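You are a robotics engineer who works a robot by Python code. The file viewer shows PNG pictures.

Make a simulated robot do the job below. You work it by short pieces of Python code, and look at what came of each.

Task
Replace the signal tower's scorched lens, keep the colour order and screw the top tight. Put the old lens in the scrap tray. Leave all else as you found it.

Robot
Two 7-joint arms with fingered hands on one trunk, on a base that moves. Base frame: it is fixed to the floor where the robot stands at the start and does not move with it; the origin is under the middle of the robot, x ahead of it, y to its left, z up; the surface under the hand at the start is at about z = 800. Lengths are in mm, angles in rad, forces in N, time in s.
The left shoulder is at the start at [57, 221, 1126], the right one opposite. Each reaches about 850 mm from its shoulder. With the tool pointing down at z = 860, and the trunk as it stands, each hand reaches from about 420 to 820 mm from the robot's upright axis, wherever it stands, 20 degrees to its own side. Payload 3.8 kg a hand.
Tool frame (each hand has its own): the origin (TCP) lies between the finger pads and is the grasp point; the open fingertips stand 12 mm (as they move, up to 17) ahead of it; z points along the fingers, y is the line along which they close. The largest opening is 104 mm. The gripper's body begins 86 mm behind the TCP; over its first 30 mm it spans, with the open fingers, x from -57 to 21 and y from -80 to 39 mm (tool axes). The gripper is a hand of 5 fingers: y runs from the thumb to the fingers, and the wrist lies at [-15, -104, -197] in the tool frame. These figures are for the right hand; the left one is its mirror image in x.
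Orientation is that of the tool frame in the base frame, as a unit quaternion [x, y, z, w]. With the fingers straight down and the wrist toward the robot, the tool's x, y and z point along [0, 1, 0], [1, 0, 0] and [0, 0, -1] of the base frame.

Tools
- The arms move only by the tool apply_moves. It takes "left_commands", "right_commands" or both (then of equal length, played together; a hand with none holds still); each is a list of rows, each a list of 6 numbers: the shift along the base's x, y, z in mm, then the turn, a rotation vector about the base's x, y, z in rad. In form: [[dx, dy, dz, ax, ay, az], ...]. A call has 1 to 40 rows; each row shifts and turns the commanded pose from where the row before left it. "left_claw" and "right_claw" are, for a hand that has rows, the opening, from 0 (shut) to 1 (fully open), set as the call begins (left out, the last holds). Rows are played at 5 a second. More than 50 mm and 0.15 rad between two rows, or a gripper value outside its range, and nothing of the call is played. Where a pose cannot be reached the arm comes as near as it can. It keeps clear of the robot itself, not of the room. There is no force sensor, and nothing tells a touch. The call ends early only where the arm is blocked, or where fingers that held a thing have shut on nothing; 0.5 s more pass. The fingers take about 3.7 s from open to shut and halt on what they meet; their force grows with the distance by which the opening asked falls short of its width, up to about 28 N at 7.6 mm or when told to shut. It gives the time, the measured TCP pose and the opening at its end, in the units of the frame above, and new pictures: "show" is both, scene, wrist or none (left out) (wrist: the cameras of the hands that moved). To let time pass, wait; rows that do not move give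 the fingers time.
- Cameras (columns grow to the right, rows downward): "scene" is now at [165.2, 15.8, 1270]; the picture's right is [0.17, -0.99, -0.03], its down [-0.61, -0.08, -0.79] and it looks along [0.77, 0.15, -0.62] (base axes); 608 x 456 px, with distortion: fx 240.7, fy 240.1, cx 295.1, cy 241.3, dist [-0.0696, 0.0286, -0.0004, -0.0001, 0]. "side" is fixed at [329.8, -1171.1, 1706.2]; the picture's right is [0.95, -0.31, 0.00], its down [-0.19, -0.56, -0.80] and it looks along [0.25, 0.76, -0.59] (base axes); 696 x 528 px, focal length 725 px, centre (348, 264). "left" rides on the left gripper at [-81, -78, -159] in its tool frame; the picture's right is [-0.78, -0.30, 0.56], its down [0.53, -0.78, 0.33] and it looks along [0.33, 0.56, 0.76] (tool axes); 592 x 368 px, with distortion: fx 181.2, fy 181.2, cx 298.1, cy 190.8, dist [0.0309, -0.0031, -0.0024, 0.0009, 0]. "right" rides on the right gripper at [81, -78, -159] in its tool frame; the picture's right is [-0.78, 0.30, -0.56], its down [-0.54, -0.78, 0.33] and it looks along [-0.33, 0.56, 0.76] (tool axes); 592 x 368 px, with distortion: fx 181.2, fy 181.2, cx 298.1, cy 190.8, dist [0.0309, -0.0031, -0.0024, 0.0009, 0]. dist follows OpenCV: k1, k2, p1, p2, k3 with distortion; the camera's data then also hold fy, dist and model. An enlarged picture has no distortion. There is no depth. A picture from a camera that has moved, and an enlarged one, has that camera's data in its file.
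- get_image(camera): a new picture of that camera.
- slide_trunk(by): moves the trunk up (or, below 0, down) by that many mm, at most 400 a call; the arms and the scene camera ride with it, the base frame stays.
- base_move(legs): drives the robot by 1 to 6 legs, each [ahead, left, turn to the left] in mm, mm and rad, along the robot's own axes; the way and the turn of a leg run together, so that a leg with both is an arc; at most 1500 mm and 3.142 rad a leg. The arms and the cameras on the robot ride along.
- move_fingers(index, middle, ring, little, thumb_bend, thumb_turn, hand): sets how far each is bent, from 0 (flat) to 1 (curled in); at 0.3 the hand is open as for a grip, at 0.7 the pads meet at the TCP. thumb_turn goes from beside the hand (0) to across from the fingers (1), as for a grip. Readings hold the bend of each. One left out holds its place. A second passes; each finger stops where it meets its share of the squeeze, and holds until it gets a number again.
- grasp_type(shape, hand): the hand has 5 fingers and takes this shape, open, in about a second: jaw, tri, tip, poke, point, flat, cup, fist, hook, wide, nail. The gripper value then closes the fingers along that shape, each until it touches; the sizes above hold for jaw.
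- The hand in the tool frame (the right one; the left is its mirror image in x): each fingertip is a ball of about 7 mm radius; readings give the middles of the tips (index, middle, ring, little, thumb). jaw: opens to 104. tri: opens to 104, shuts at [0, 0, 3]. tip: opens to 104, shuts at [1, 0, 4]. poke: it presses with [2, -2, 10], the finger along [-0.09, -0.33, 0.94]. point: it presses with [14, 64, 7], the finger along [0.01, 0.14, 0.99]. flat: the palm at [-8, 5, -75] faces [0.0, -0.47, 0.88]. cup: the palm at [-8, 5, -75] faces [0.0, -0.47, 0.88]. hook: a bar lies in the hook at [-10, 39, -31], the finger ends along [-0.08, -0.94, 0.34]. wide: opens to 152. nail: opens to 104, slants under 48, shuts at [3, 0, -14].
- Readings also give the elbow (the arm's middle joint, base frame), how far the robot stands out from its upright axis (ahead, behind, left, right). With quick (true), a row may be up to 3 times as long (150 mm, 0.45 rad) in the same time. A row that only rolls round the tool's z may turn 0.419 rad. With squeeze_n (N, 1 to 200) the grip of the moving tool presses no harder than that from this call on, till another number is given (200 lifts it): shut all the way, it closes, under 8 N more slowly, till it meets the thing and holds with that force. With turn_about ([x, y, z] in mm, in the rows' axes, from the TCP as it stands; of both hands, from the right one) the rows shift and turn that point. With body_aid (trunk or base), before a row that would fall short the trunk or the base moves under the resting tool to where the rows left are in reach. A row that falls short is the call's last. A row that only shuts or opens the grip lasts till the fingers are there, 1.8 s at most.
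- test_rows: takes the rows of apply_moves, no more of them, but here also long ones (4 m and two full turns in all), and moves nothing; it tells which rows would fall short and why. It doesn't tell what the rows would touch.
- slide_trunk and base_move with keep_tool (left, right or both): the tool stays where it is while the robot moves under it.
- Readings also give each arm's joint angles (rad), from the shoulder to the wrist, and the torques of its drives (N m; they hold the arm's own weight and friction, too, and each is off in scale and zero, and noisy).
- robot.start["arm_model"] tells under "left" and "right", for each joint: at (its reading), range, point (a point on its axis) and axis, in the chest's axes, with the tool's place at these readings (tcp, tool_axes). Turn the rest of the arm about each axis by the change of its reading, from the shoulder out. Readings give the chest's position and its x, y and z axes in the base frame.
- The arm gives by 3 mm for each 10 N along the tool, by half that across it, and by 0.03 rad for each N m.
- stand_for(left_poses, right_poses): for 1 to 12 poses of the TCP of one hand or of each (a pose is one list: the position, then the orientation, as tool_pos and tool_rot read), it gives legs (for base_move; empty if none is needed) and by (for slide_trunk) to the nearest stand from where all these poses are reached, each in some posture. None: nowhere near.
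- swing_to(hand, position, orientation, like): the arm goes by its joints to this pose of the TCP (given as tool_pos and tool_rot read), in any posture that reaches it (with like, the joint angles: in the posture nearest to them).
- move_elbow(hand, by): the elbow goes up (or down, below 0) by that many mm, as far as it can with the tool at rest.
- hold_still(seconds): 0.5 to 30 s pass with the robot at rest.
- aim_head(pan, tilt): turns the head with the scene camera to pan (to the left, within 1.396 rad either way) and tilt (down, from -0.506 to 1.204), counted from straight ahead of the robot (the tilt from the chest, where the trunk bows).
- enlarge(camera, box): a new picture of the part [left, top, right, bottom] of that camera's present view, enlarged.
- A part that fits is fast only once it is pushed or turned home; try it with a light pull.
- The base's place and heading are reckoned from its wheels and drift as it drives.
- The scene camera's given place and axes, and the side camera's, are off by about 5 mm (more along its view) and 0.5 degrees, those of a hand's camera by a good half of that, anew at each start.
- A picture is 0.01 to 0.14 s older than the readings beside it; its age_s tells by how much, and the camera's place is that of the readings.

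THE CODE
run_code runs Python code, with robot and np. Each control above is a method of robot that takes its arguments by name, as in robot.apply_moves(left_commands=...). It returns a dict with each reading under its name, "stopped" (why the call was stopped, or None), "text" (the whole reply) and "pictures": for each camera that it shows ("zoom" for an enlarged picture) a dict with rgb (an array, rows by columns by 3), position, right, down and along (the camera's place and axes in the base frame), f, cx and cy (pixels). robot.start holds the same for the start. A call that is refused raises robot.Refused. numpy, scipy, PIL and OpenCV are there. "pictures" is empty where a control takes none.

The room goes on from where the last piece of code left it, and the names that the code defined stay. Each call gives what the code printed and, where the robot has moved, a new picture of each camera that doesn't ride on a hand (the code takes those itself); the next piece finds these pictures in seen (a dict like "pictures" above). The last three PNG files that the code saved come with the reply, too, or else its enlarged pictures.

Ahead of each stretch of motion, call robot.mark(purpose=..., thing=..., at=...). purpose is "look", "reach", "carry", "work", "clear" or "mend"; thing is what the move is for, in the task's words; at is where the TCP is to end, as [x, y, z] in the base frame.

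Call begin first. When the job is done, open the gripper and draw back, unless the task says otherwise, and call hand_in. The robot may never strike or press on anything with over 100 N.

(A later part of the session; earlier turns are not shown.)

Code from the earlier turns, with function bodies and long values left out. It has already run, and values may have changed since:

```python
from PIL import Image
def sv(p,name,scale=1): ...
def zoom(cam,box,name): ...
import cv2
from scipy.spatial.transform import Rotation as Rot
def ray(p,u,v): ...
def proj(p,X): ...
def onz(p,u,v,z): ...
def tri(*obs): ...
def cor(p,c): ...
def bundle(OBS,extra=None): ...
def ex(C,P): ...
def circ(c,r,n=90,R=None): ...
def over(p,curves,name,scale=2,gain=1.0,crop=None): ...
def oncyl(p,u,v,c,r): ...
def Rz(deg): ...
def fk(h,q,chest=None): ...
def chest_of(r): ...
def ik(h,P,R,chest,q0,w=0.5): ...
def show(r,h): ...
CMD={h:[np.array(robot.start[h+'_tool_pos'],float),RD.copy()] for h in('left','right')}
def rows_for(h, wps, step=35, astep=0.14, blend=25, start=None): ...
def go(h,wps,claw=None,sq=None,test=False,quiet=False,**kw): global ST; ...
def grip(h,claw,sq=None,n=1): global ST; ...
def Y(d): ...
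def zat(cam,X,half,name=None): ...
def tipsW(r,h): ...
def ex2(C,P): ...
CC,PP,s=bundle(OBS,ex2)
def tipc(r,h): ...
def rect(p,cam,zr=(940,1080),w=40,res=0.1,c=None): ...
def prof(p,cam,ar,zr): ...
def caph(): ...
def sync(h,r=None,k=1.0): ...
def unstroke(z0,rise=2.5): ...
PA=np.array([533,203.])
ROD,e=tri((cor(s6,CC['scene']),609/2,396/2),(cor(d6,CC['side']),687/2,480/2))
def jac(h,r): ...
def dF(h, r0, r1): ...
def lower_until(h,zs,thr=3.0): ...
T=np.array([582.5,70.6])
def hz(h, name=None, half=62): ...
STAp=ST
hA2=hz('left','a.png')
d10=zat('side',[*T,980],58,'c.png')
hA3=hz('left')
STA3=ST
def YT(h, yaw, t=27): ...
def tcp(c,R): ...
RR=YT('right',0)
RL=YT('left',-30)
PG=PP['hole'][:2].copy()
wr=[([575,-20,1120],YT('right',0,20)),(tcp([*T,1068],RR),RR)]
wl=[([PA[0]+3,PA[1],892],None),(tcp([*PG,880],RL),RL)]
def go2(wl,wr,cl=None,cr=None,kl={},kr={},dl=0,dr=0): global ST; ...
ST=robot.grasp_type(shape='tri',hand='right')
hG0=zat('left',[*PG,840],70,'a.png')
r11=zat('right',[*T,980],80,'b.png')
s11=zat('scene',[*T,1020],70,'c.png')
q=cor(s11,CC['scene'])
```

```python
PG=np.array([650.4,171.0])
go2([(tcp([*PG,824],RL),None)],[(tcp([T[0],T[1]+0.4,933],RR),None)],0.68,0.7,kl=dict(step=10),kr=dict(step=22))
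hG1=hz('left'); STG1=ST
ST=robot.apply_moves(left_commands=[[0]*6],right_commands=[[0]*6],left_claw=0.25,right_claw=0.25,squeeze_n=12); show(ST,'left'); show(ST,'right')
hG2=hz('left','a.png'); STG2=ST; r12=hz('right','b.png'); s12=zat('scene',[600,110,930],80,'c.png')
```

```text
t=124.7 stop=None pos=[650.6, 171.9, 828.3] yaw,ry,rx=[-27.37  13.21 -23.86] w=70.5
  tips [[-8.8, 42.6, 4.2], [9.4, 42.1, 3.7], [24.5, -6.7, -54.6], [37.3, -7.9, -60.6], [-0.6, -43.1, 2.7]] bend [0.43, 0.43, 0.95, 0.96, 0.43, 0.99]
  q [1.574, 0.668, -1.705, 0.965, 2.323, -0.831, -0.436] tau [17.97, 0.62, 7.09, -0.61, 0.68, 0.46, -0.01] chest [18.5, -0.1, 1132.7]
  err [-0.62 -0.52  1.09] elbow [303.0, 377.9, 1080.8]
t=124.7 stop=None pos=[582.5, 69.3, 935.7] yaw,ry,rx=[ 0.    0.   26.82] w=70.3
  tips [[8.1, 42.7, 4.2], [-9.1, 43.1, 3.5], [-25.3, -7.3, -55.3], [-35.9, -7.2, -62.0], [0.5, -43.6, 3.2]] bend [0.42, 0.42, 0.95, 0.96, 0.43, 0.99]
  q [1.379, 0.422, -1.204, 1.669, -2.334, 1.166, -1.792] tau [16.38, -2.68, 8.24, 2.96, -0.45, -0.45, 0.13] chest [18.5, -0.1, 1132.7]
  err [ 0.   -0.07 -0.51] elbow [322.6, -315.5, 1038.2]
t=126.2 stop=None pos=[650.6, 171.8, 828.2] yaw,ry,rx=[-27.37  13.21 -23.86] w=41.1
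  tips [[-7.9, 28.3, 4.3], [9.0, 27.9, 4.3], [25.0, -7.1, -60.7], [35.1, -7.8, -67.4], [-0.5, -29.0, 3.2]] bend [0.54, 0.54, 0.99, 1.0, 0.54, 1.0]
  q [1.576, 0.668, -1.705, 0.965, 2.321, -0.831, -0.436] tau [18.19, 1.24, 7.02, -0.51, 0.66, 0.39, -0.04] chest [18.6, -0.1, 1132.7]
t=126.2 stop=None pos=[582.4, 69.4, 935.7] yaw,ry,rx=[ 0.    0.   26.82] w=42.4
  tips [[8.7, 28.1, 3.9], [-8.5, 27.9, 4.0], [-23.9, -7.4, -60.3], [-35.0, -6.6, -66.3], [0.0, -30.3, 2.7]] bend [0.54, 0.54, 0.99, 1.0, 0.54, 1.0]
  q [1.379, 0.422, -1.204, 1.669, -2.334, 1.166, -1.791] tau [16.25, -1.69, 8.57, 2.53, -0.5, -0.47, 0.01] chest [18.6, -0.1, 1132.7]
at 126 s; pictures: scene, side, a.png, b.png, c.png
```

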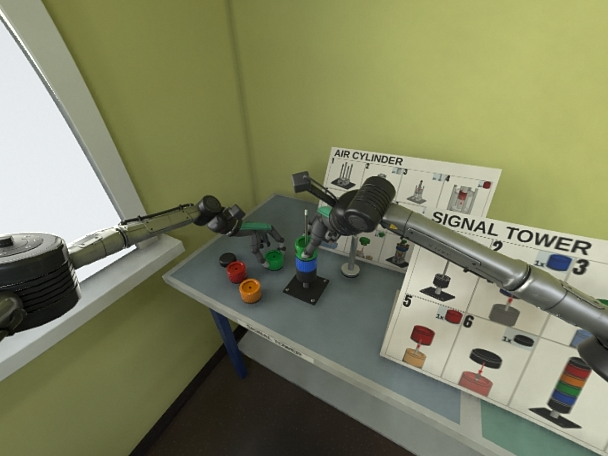

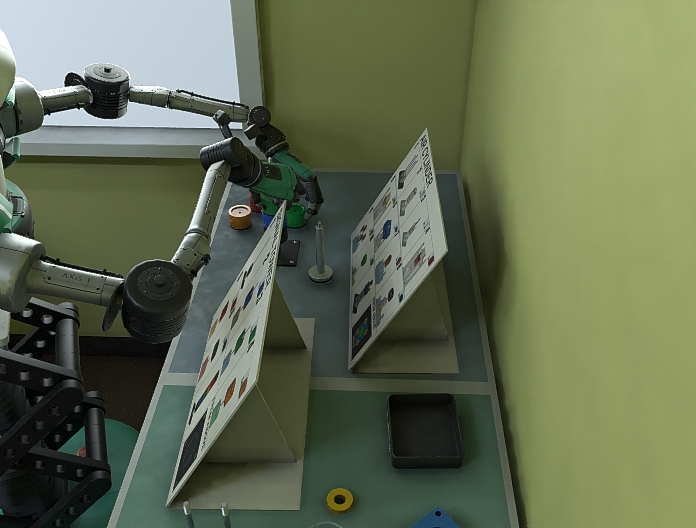

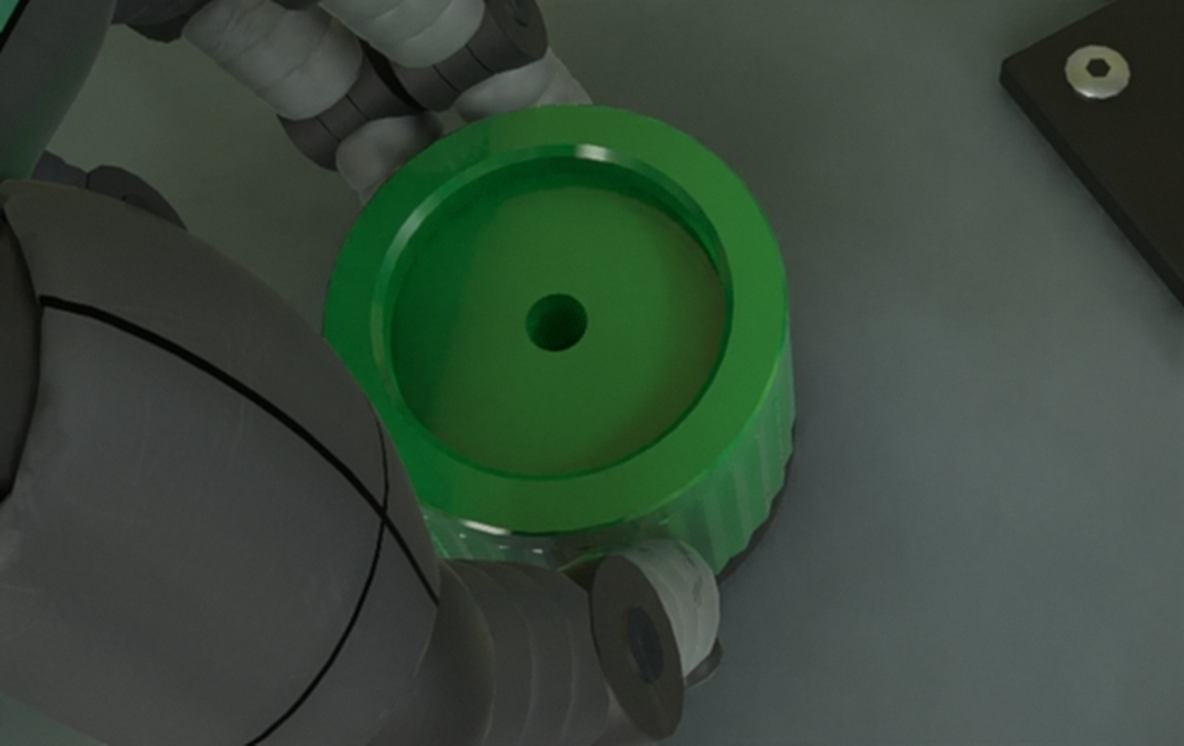

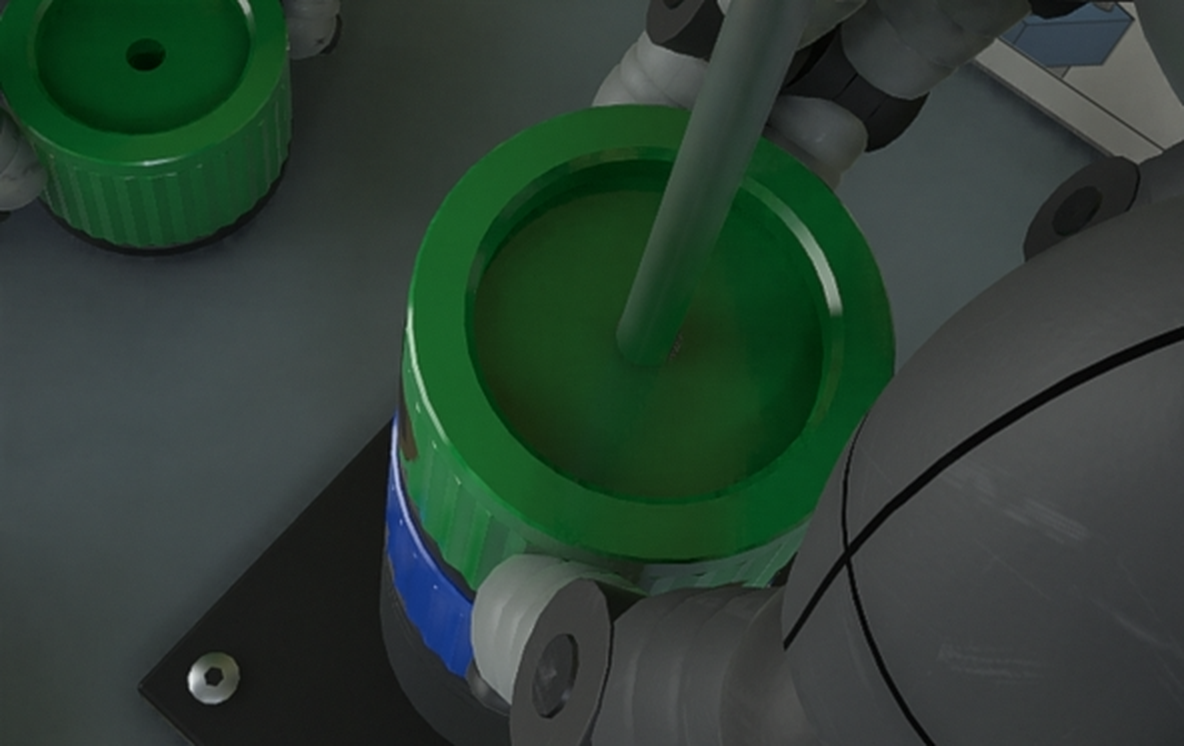

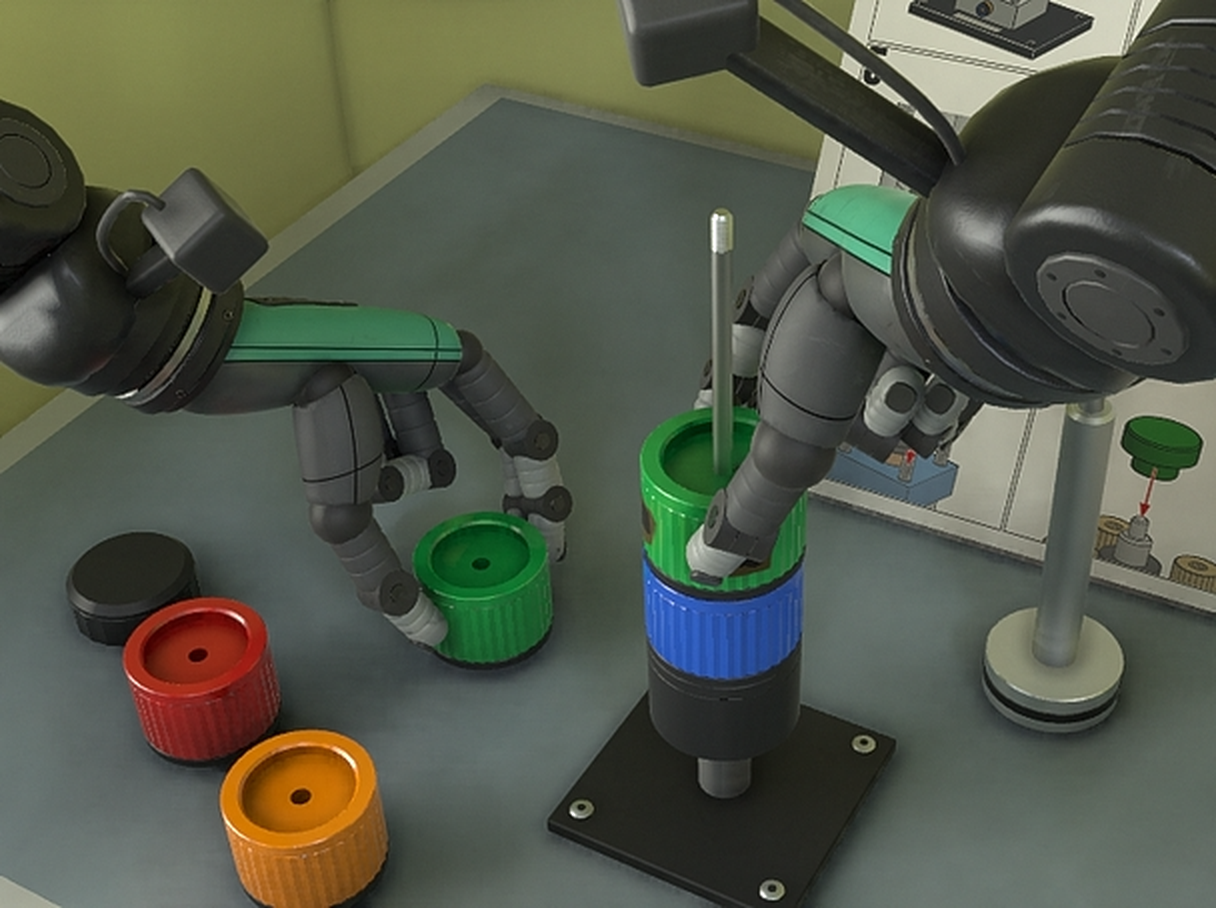

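```python
robot.mark(purpose='carry',thing='scorched lens off the rod, new green lens onto it',at=[*T,937])
go2([(tcp([PG[0]-5,PG[1],1070],RL),None),(tcp([*T,1088],RL),None),(tcp([*T,1063],RL),None)],
    [(tcp([T[0],T[1]+0.8,1098],RR),None),([420,-230,1135],None)],
    kl=dict(step=[26,24,10],blend=25),kr=dict(step=[13,35],blend=22),dl=10)
hG3=hz('left','a.png'); STG3=ST; s13=zat('scene',[*T,1035],50,'b.png'); d13=zat('side',[*T,1035],58,'c.png')
```

```text
t=132.1 stop=None pos=[582.7, 70.4, 1065.5] yaw,ry,rx=[-27.37  13.21 -23.86] w=39.9
  tips [[-7.9, 28.3, 4.3], [9.1, 26.5, 3.9], [25.4, -5.3, -66.0], [36.9, -5.7, -70.9], [-1.1, -30.0, 2.7]] bend [0.54, 0.55, 1.0, 1.0, 0.54, 1.0]
  q [2.101, 0.757, -1.773, 1.473, 2.15, -0.929, 0.236] tau [16.85, -0.92, 8.83, -2.28, 0.48, 0.78, -0.02] chest [18.5, -0.3, 1132.8]
  err [-0.62 -1.62 -0.71] elbow [276.3, 402.5, 1201.5]
t=132.1 stop=None pos=[417.1, -230.7, 1137.0] yaw,ry,rx=[ 0.    0.   26.82] w=42.0
  tips [[8.7, 28.1, 3.9], [-7.9, 29.0, 4.3], [-24.6, -4.3, -65.6], [-37.2, -5.7, -70.9], [1.6, -30.3, 2.7]] bend [0.54, 0.54, 1.0, 1.0, 0.55, 1.0]
  q [1.318, 1.517, -0.52, 2.21, -1.354, 1.321, -2.224] tau [7.22, 2.11, 7.09, -1.91, -0.14, -0.77, 0.13] chest [18.5, -0.3, 1132.8]
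  err [-2.9 -0.7  2. ] elbow [98.6, -508.1, 1139.2]
at 132 s; pictures: scene, side, a.png, b.png, c.png
```

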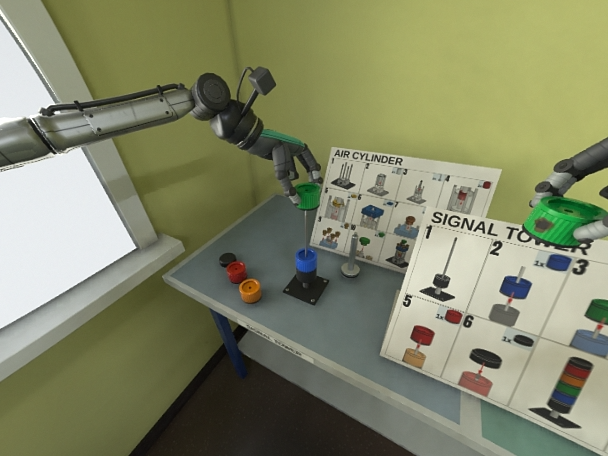

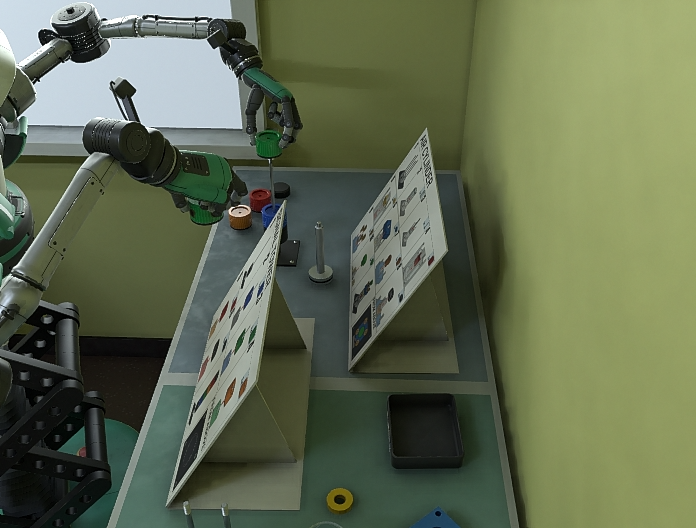

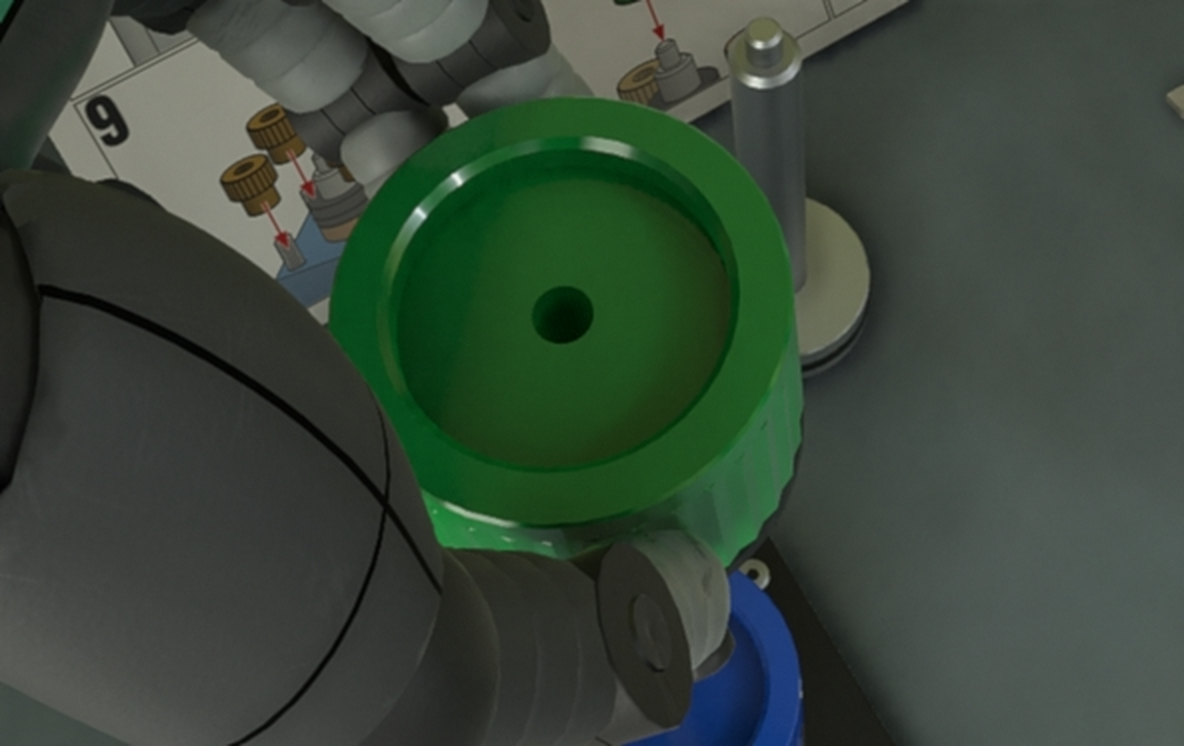

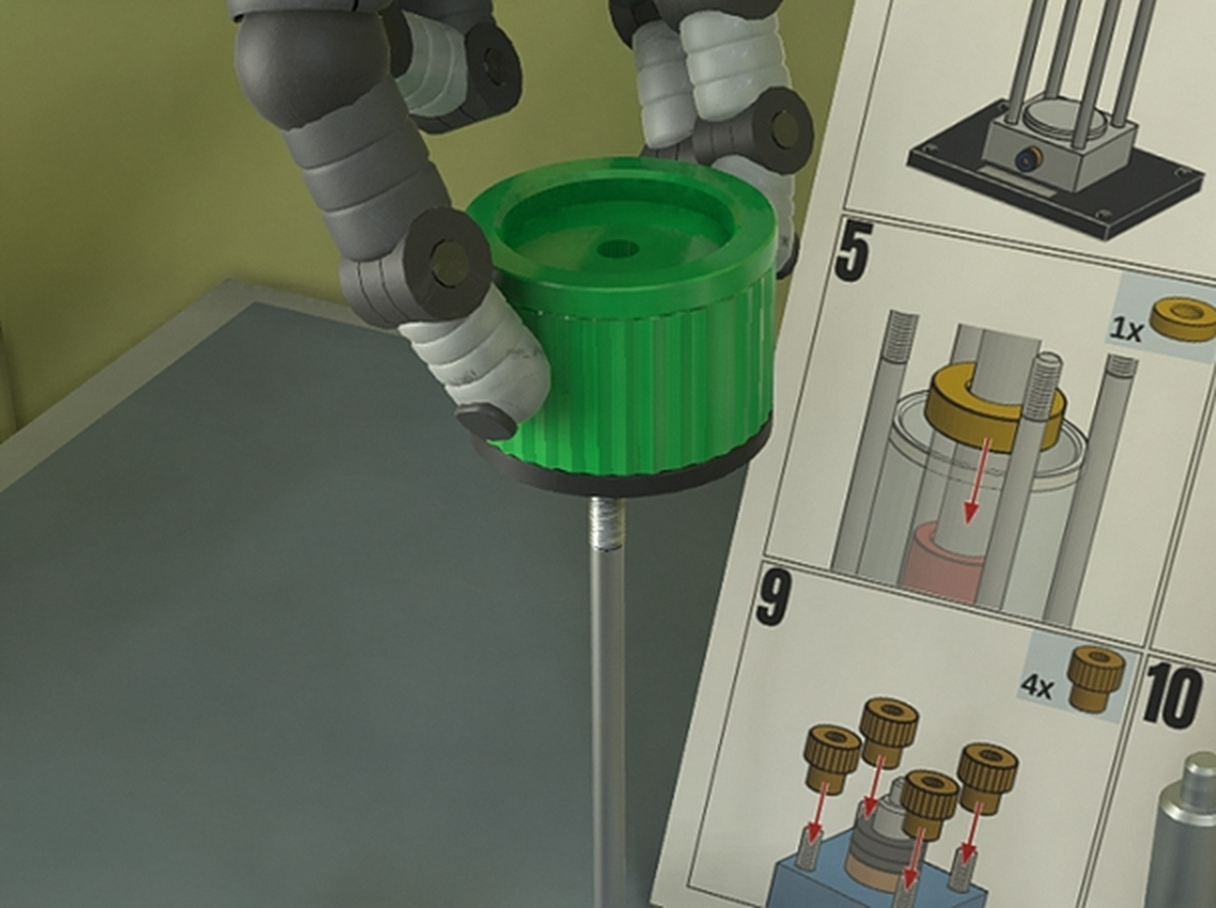

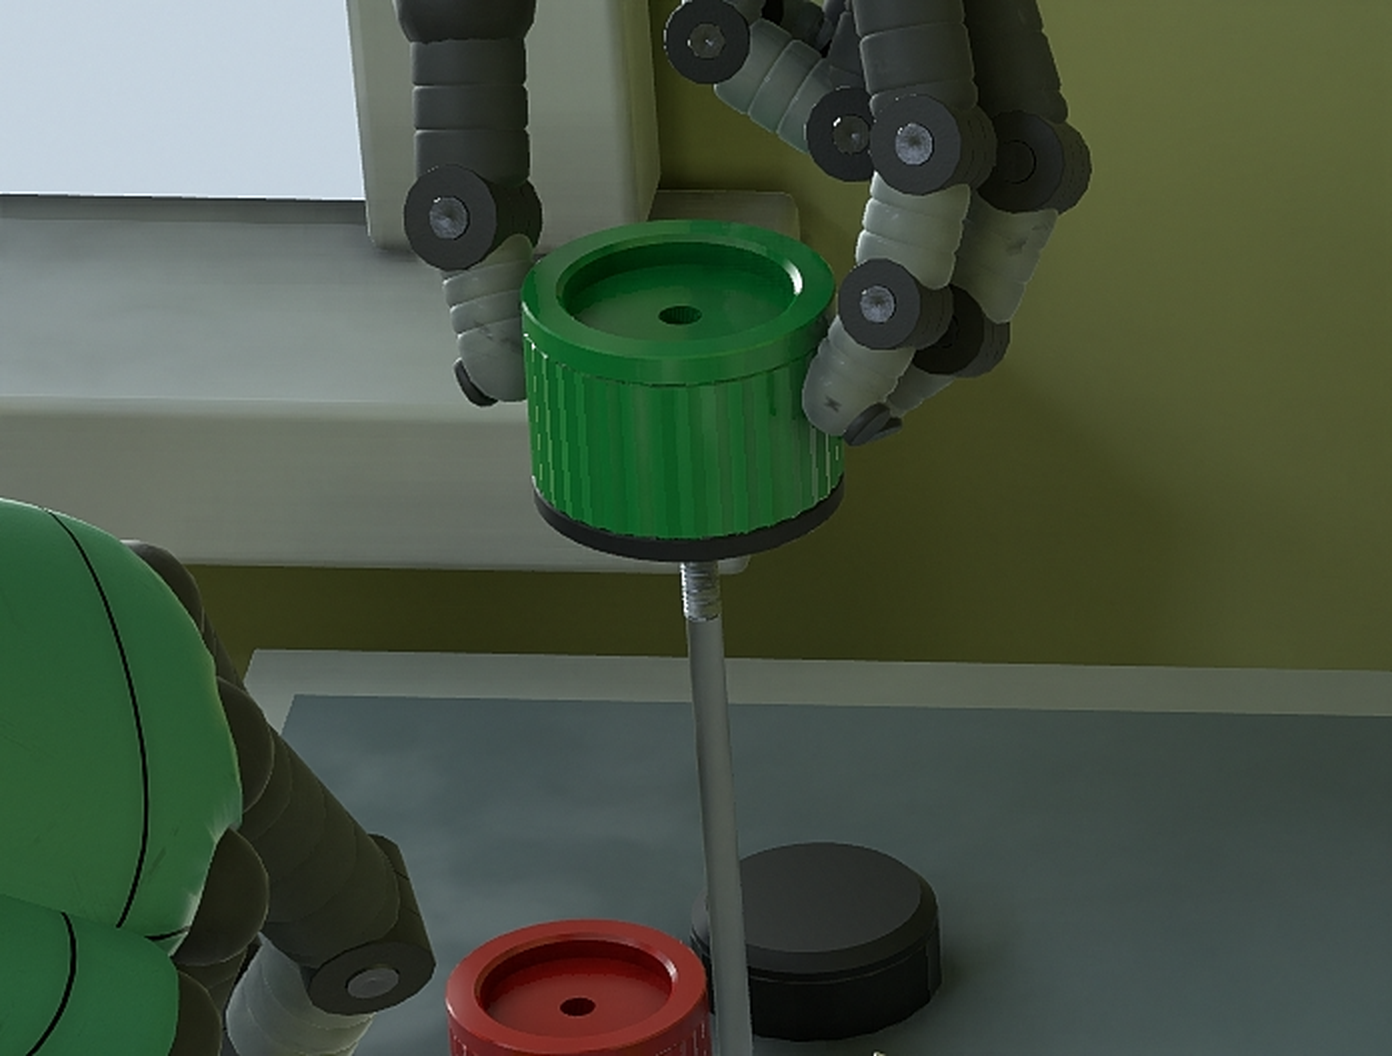

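```python
from scipy.signal import find_peaks
def hprof(im,a,z,z0,rngs,dz=1.0):
    m=abs(z-z0)<dz; g=im[m].astype(float).mean(0)
    from scipy.ndimage import gaussian_filter1d
    dg=np.linalg.norm(gaussian_filter1d(g,3,axis=0,order=1),axis=1); out=[]
    for lo,hi in rngs:
        k=np.where((a>lo)&(a<hi))[0]; i=k[np.argmax(dg[k])]; out.append(round(float(a[i]),2))
    return out
def pair(s,d,zr=(1005,1095),name='a.png'):
    ims=[];out={}
    for p,cam in((s,'scene'),(d,'side')):
        im,a,z=rect(p,cam,zr,w=35); out[cam]=(im,a,z); im=(255*(im/255.)**0.7).astype(np.uint8).copy()
        for x in(-24.7,0,24.7):
            c=int(round((x+35)*10)); im[::6,c]=(255,255,0); im[1::6,c]=(255,255,0)
        for zz in range(int(np.ceil(zr[0]/10))*10,int(zr[1]),10):
            r=int((zr[1]-zz)*10); cv2.putText(im,str(zz),(2,r),0,0.45,(255,255,255)); im[min(r,len(im)-1),:60]=255
        ims.append(im)
    Image.fromarray(np.hstack(ims)).save(name); return out
def offs(a_s,a_d):
    E=[]
    for pos in((165,16),(330,-1171)):
        d=T-np.array(pos); d=d/np.linalg.norm(d); E.append([d[1],-d[0]])
    return np.linalg.solve(np.array(E),[a_s,a_d])
o=pair(s13,d13)
for cam in o:
    print(cam,'rod',hprof(*o[cam],1012,[(-5,-2),(2,5)],3))
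    for z0 in(1041,1043,1046,1050,1075,1077): print(z0,hprof(*o[cam],z0,[(-28,-21),(21,28)]))
```

```text
scene rod [-2.75, 2.95]
1041 [-22.55, 27.35]
1043 [-24.45, 27.35]
1046 [-24.85, 27.35]
1050 [-27.65, 27.25]
1075 [-25.45, 26.65]
1077 [-21.05, 26.75]
side rod [-3.25, 2.65]
1041 [-25.85, 21.25]
1043 [-25.05, 21.15]
1046 [-25.75, 21.25]
1050 [-25.75, 21.25]
1075 [-25.25, 24.35]
1077 [-24.95, 24.15]
at 132 s; pictures: a.png
```

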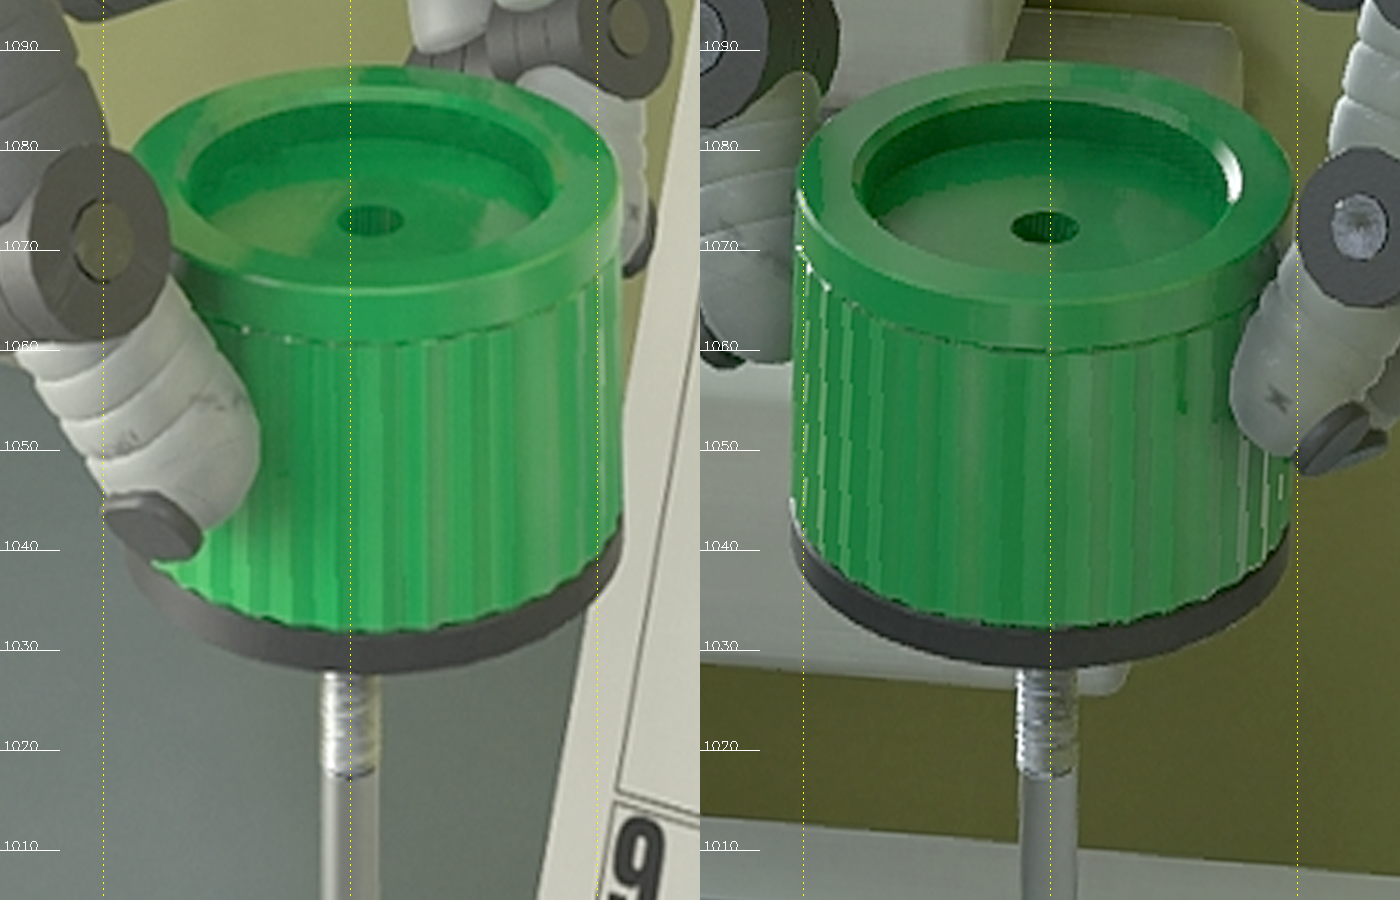

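```python
dxy=-offs(2.35,-0.65); print(dxy)
go('left',[(CMD['left'][0]+[*dxy,-4.5],None)])
def look(zb,zt,zr=(1005,1095)):
    global sL,dL
    sL=zat('scene',[*T,1035],50); dL=zat('side',[*T,1035],58); o=pair(sL,dL,zr)
    for cam in o:
        print(cam,'rod',hprof(*o[cam],1009,[(-5,-2),(2,5)],3))
        for z0 in(zb,zb+2,zb+5,zt): print(z0,hprof(*o[cam],z0,[(-28,-22.5),(22.5,28)]))
look(1036.5,1071.5)
```

```text
[1.18 2.52]
t=132.8 stop=None pos=[585.2, 75.0, 1062.1] yaw,ry,rx=[-27.37  13.21 -23.86] w=39.9
  tips [[-7.9, 28.3, 4.3], [9.1, 26.5, 3.9], [25.4, -5.3, -66.0], [36.9, -5.7, -70.9], [-0.2, -30.4, 3.4]] bend [0.54, 0.55, 1.0, 1.0, 0.54, 1.0]
  q [2.093, 0.763, -1.773, 1.473, 2.149, -0.927, 0.225] tau [16.03, -0.64, 8.81, -1.82, 0.4, 0.88, -0.07] chest [18.5, -0.2, 1132.8]
  cmd [ 584.49   74.54 1061.71] err [0.71 0.46 0.39]
scene rod [-2.75, 2.85]
1036.5 [-25.45, 24.15]
1038.5 [-27.55, 24.45]
1041.5 [-27.95, 25.05]
1071.5 [-22.55, 23.45]
side rod [-2.85, 2.15]
1036.5 [-24.65, 24.25]
1038.5 [-25.05, 24.35]
1041.5 [-24.65, 22.55]
1071.5 [-24.55, 24.45]
at 133 s; pictures: scene, side, a.png
```

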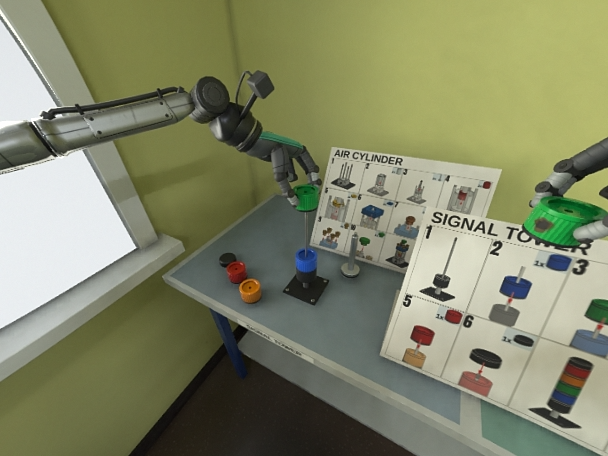

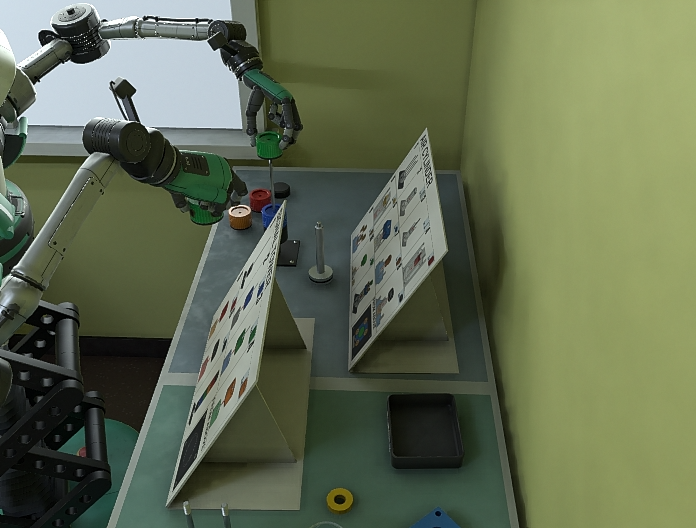

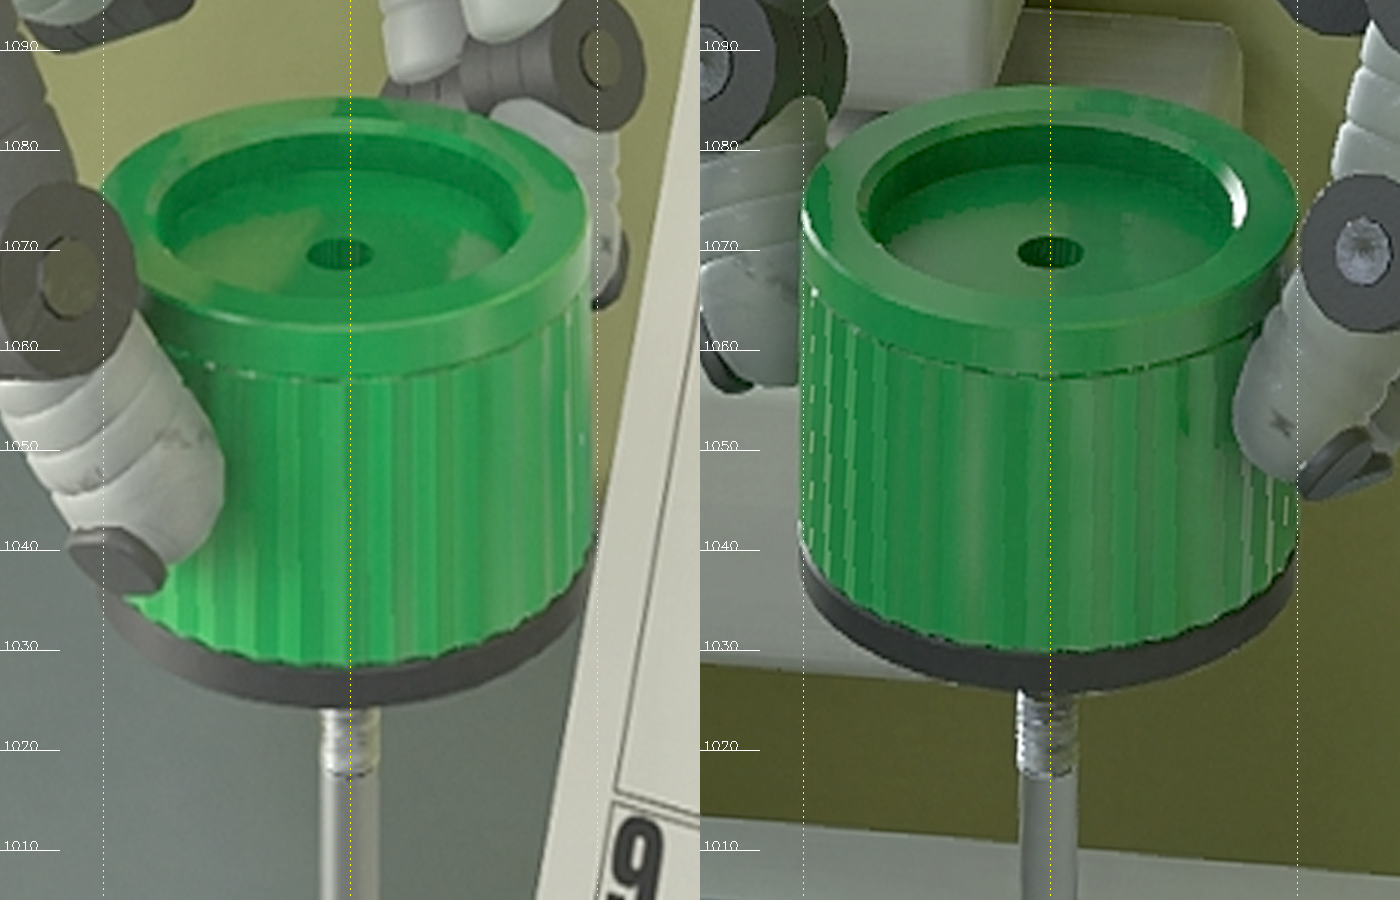

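```python
def down(h,dzs,dxy=(0,0),thr=6,step=10,r0=None):
    r0=r0 or ST
    for i,dz in enumerate(dzs):
        go(h,[(CMD[h][0]+[*(dxy if i==0 else (0,0)),-dz],None)],quiet=True,step=step); f=dF(h,r0,ST); print(CMD[h][0],ST[h+'_tool_pos'],f)
        if f[2]<-thr: return False
    return True
STfree=ST
ok=down('left',[9],(-0.2,-0.4)); print(ok)
look(1029,1064)
```

```text
[ 584.29   74.14 1052.71] [582.8, 74.4, 1053.4] [-0.67  0.56  0.52]
True
scene rod [-2.95, 2.75]
1029 [-24.55, 24.15]
1031 [-27.95, 24.15]
1034 [-25.55, 24.05]
1064 [-25.35, 23.25]
side rod [-2.85, 2.15]
1029 [-24.75, 23.15]
1031 [-25.35, 22.55]
1034 [-25.75, 23.75]
1064 [-25.25, 23.75]
at 133 s; pictures: scene, side, a.png
```

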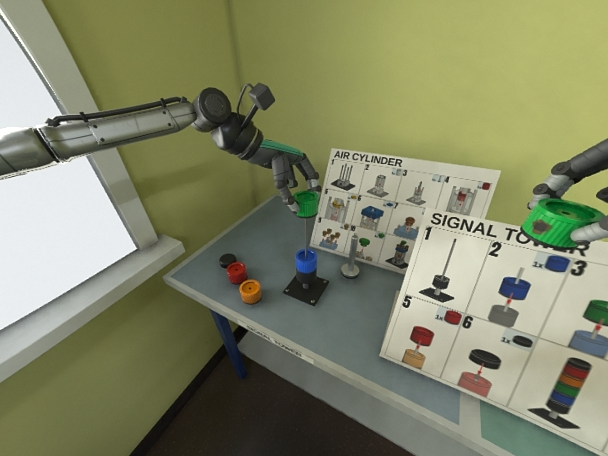

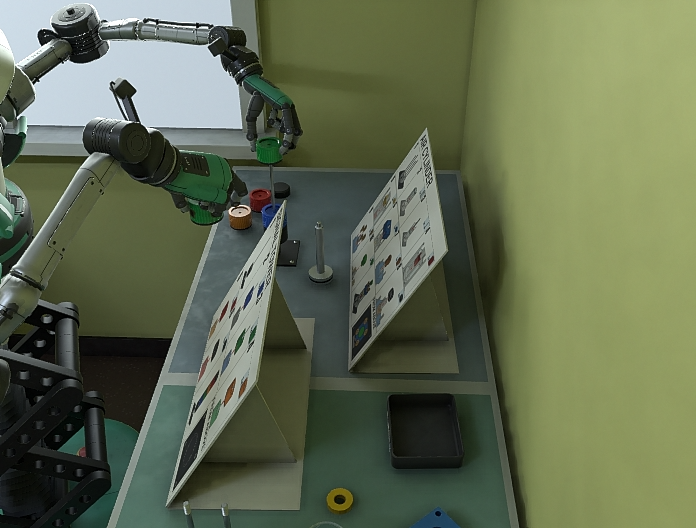

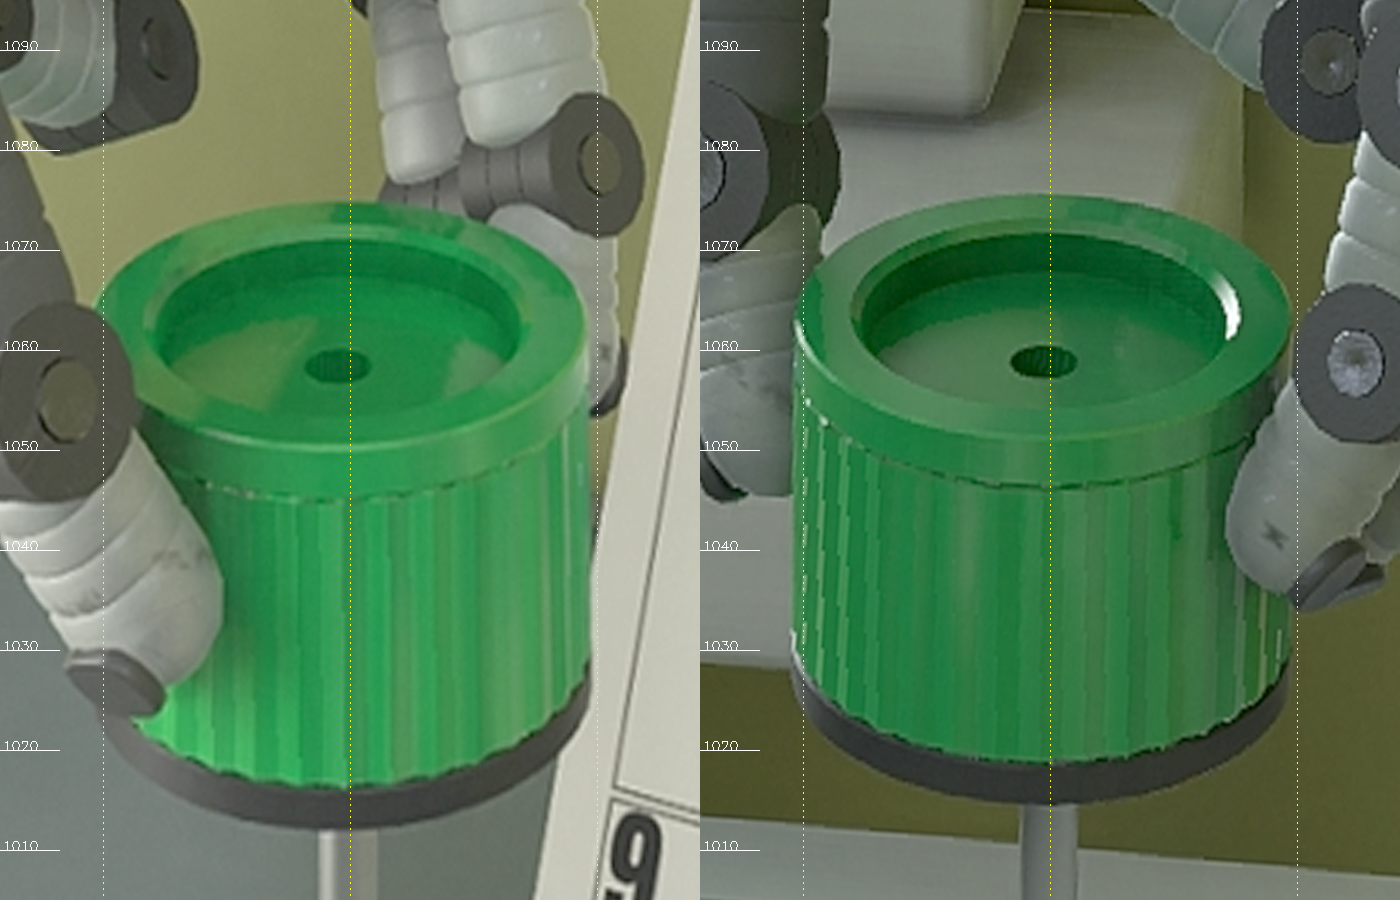

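```python
ok=down('left',[30,78],(0.1,-0.7),step=13); print(ok)
if ok:
    print(down('left',[8.5,2],thr=4,step=5))
s14=zat('scene',[*T,950],50,'b.png'); d14=zat('side',[*T,950],58); o=pair(s14,d14,(865,965))
```

```text
[ 584.39   73.44 1022.71] [583.8, 73.8, 1021.2] [ 0.59 -0.58 -0.12]
[584.39  73.44 944.71] [583.8, 72.5, 944.3] [-0.15 -0.45  0.01]
True
[584.39  73.44 936.21] [583.8, 72.8, 936.3] [ 0.25 -0.75 -0.6 ]
[584.39  73.44 934.21] [582.9, 72.5, 934.6] [ 1.25 -0.71 -2.95]
True
at 138 s; pictures: scene, side, b.png, a.png
```

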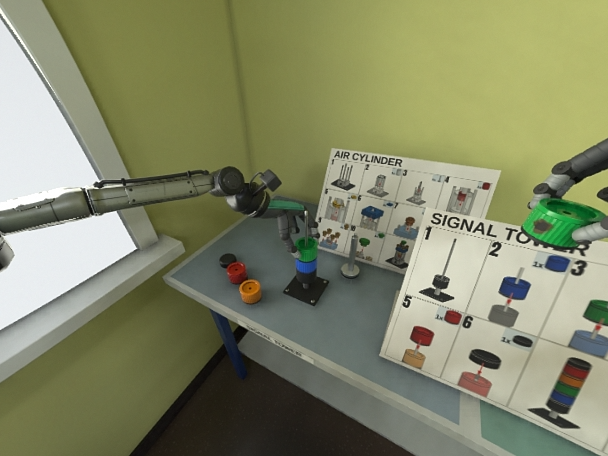

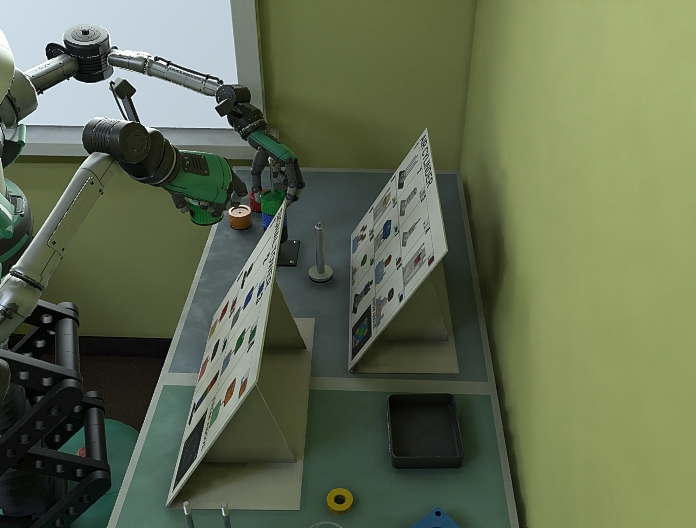

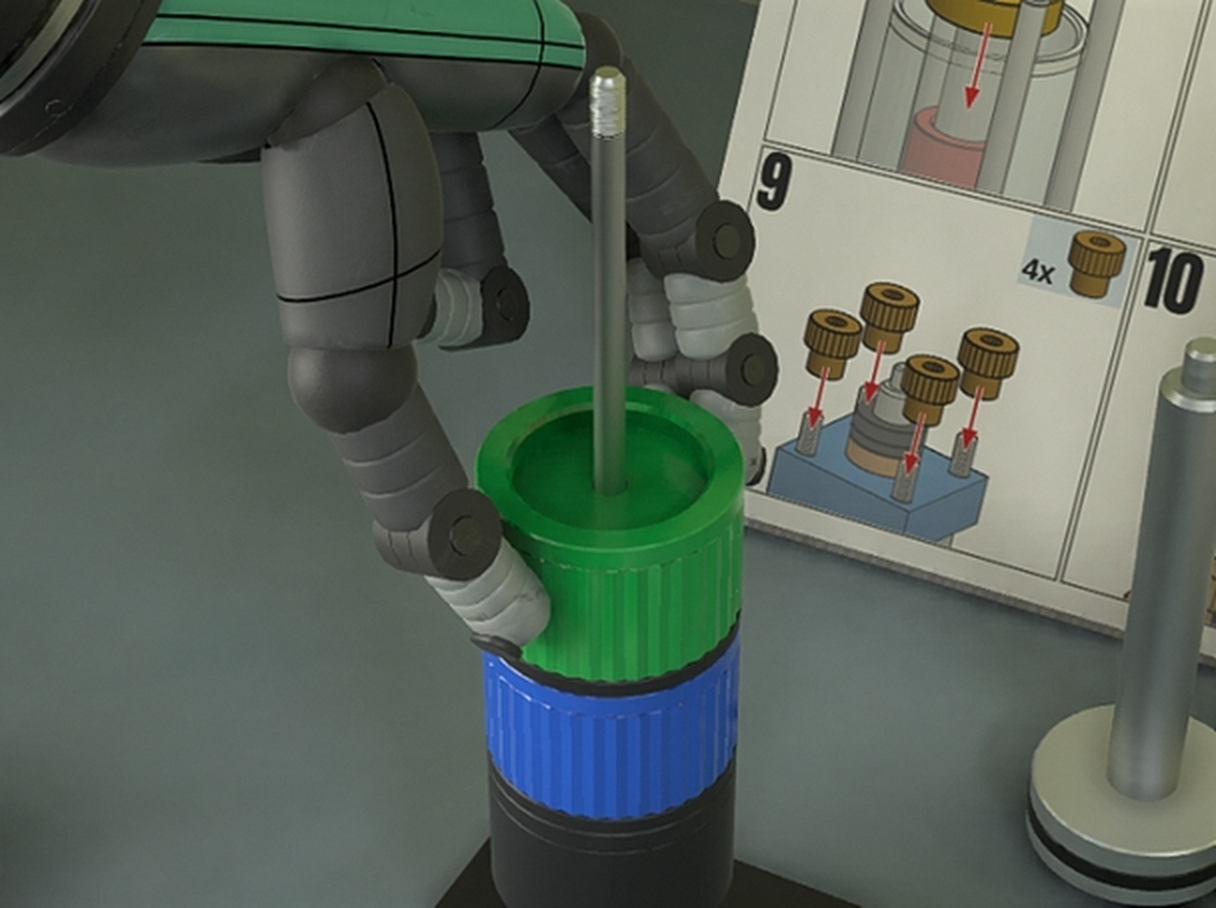

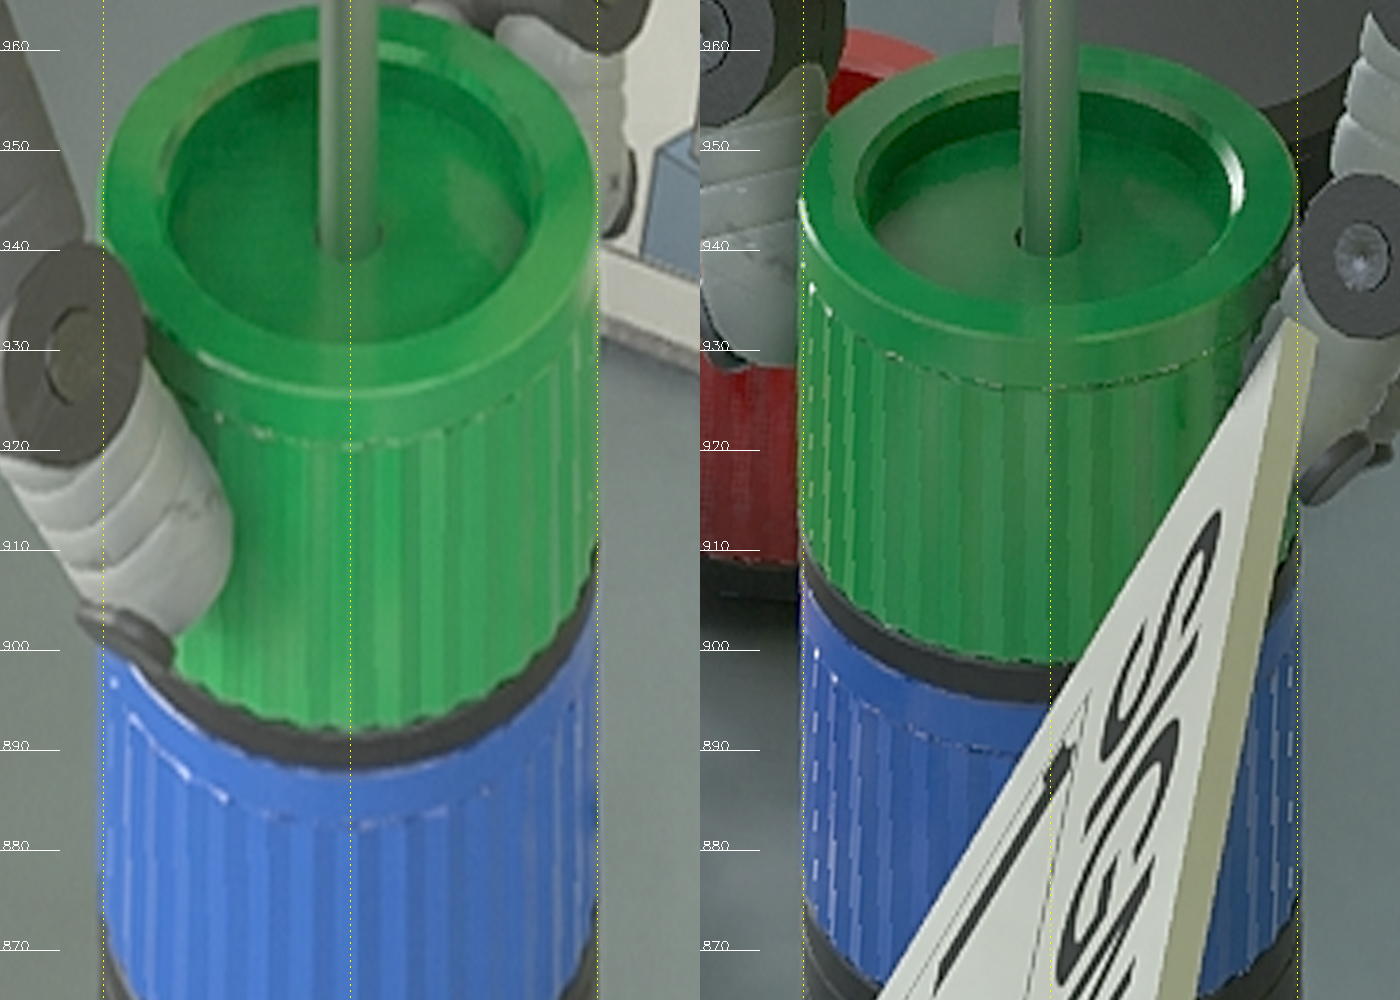

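```python
a0=prof(d10,'side',(-9,-7),(890,965)); a1=prof(d14,'side',(-9,-7),(890,965)); print(a0); print(a1)
assert abs(a0[-1][0]-a1[-1][0])<1.3
print('amber hole held',onz(cor(hA2,CC['left']),531/2,338/2,834),STAp['left_tool_pos'],'released',onz(cor(hA3,CC['left']),261,177,834),STA3['left_tool_pos'])
robot.mark(purpose='clear',thing='new green lens',at=[612,130,965])
grip('left',0.72)
robot.mark(purpose='reach',thing='amber lens',at=[*PA,829])
go('left',[([612,128,968],None),([545,200,915],Y(-45)),([532.7,202.7,880],None),([532.7,202.7,829.5],None)],step=[20,30,25,17],blend=25)
hA4=hz('left','a.png'); STA4=ST
```

```text
[(959.9, 3.9), (956.7, 8.4), (955.8, 2.1), (955.0, 10.1), (951.1, 3.0), (947.5, 3.0), (935.5, 3.8), (931.6, 3.2), (926.7, 1.6), (899.4, 5.4), (898.8, 5.4), (895.4, 12.8), (894.6, 3.9)]
[(960.0, 3.1), (956.7, 6.4), (955.0, 8.4), (951.0, 3.3), (947.6, 3.4), (935.4, 2.2), (932.0, 7.4), (931.3, 4.4), (927.3, 2.1), (899.9, 4.1), (899.4, 5.7), (898.7, 6.2), (895.4, 8.7), (890.6, 1.7), (890.2, 2.8)]
Traceback (most recent call last):
  File "code41", line 3, in <module>
    assert abs(a0[-1][0]-a1[-1][0])<1.3
           ^^^^^^^^^^^^^^^^^^^^^^^^^^^^
AssertionError
at 138 s; pictures: none, as the robot has not moved
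```

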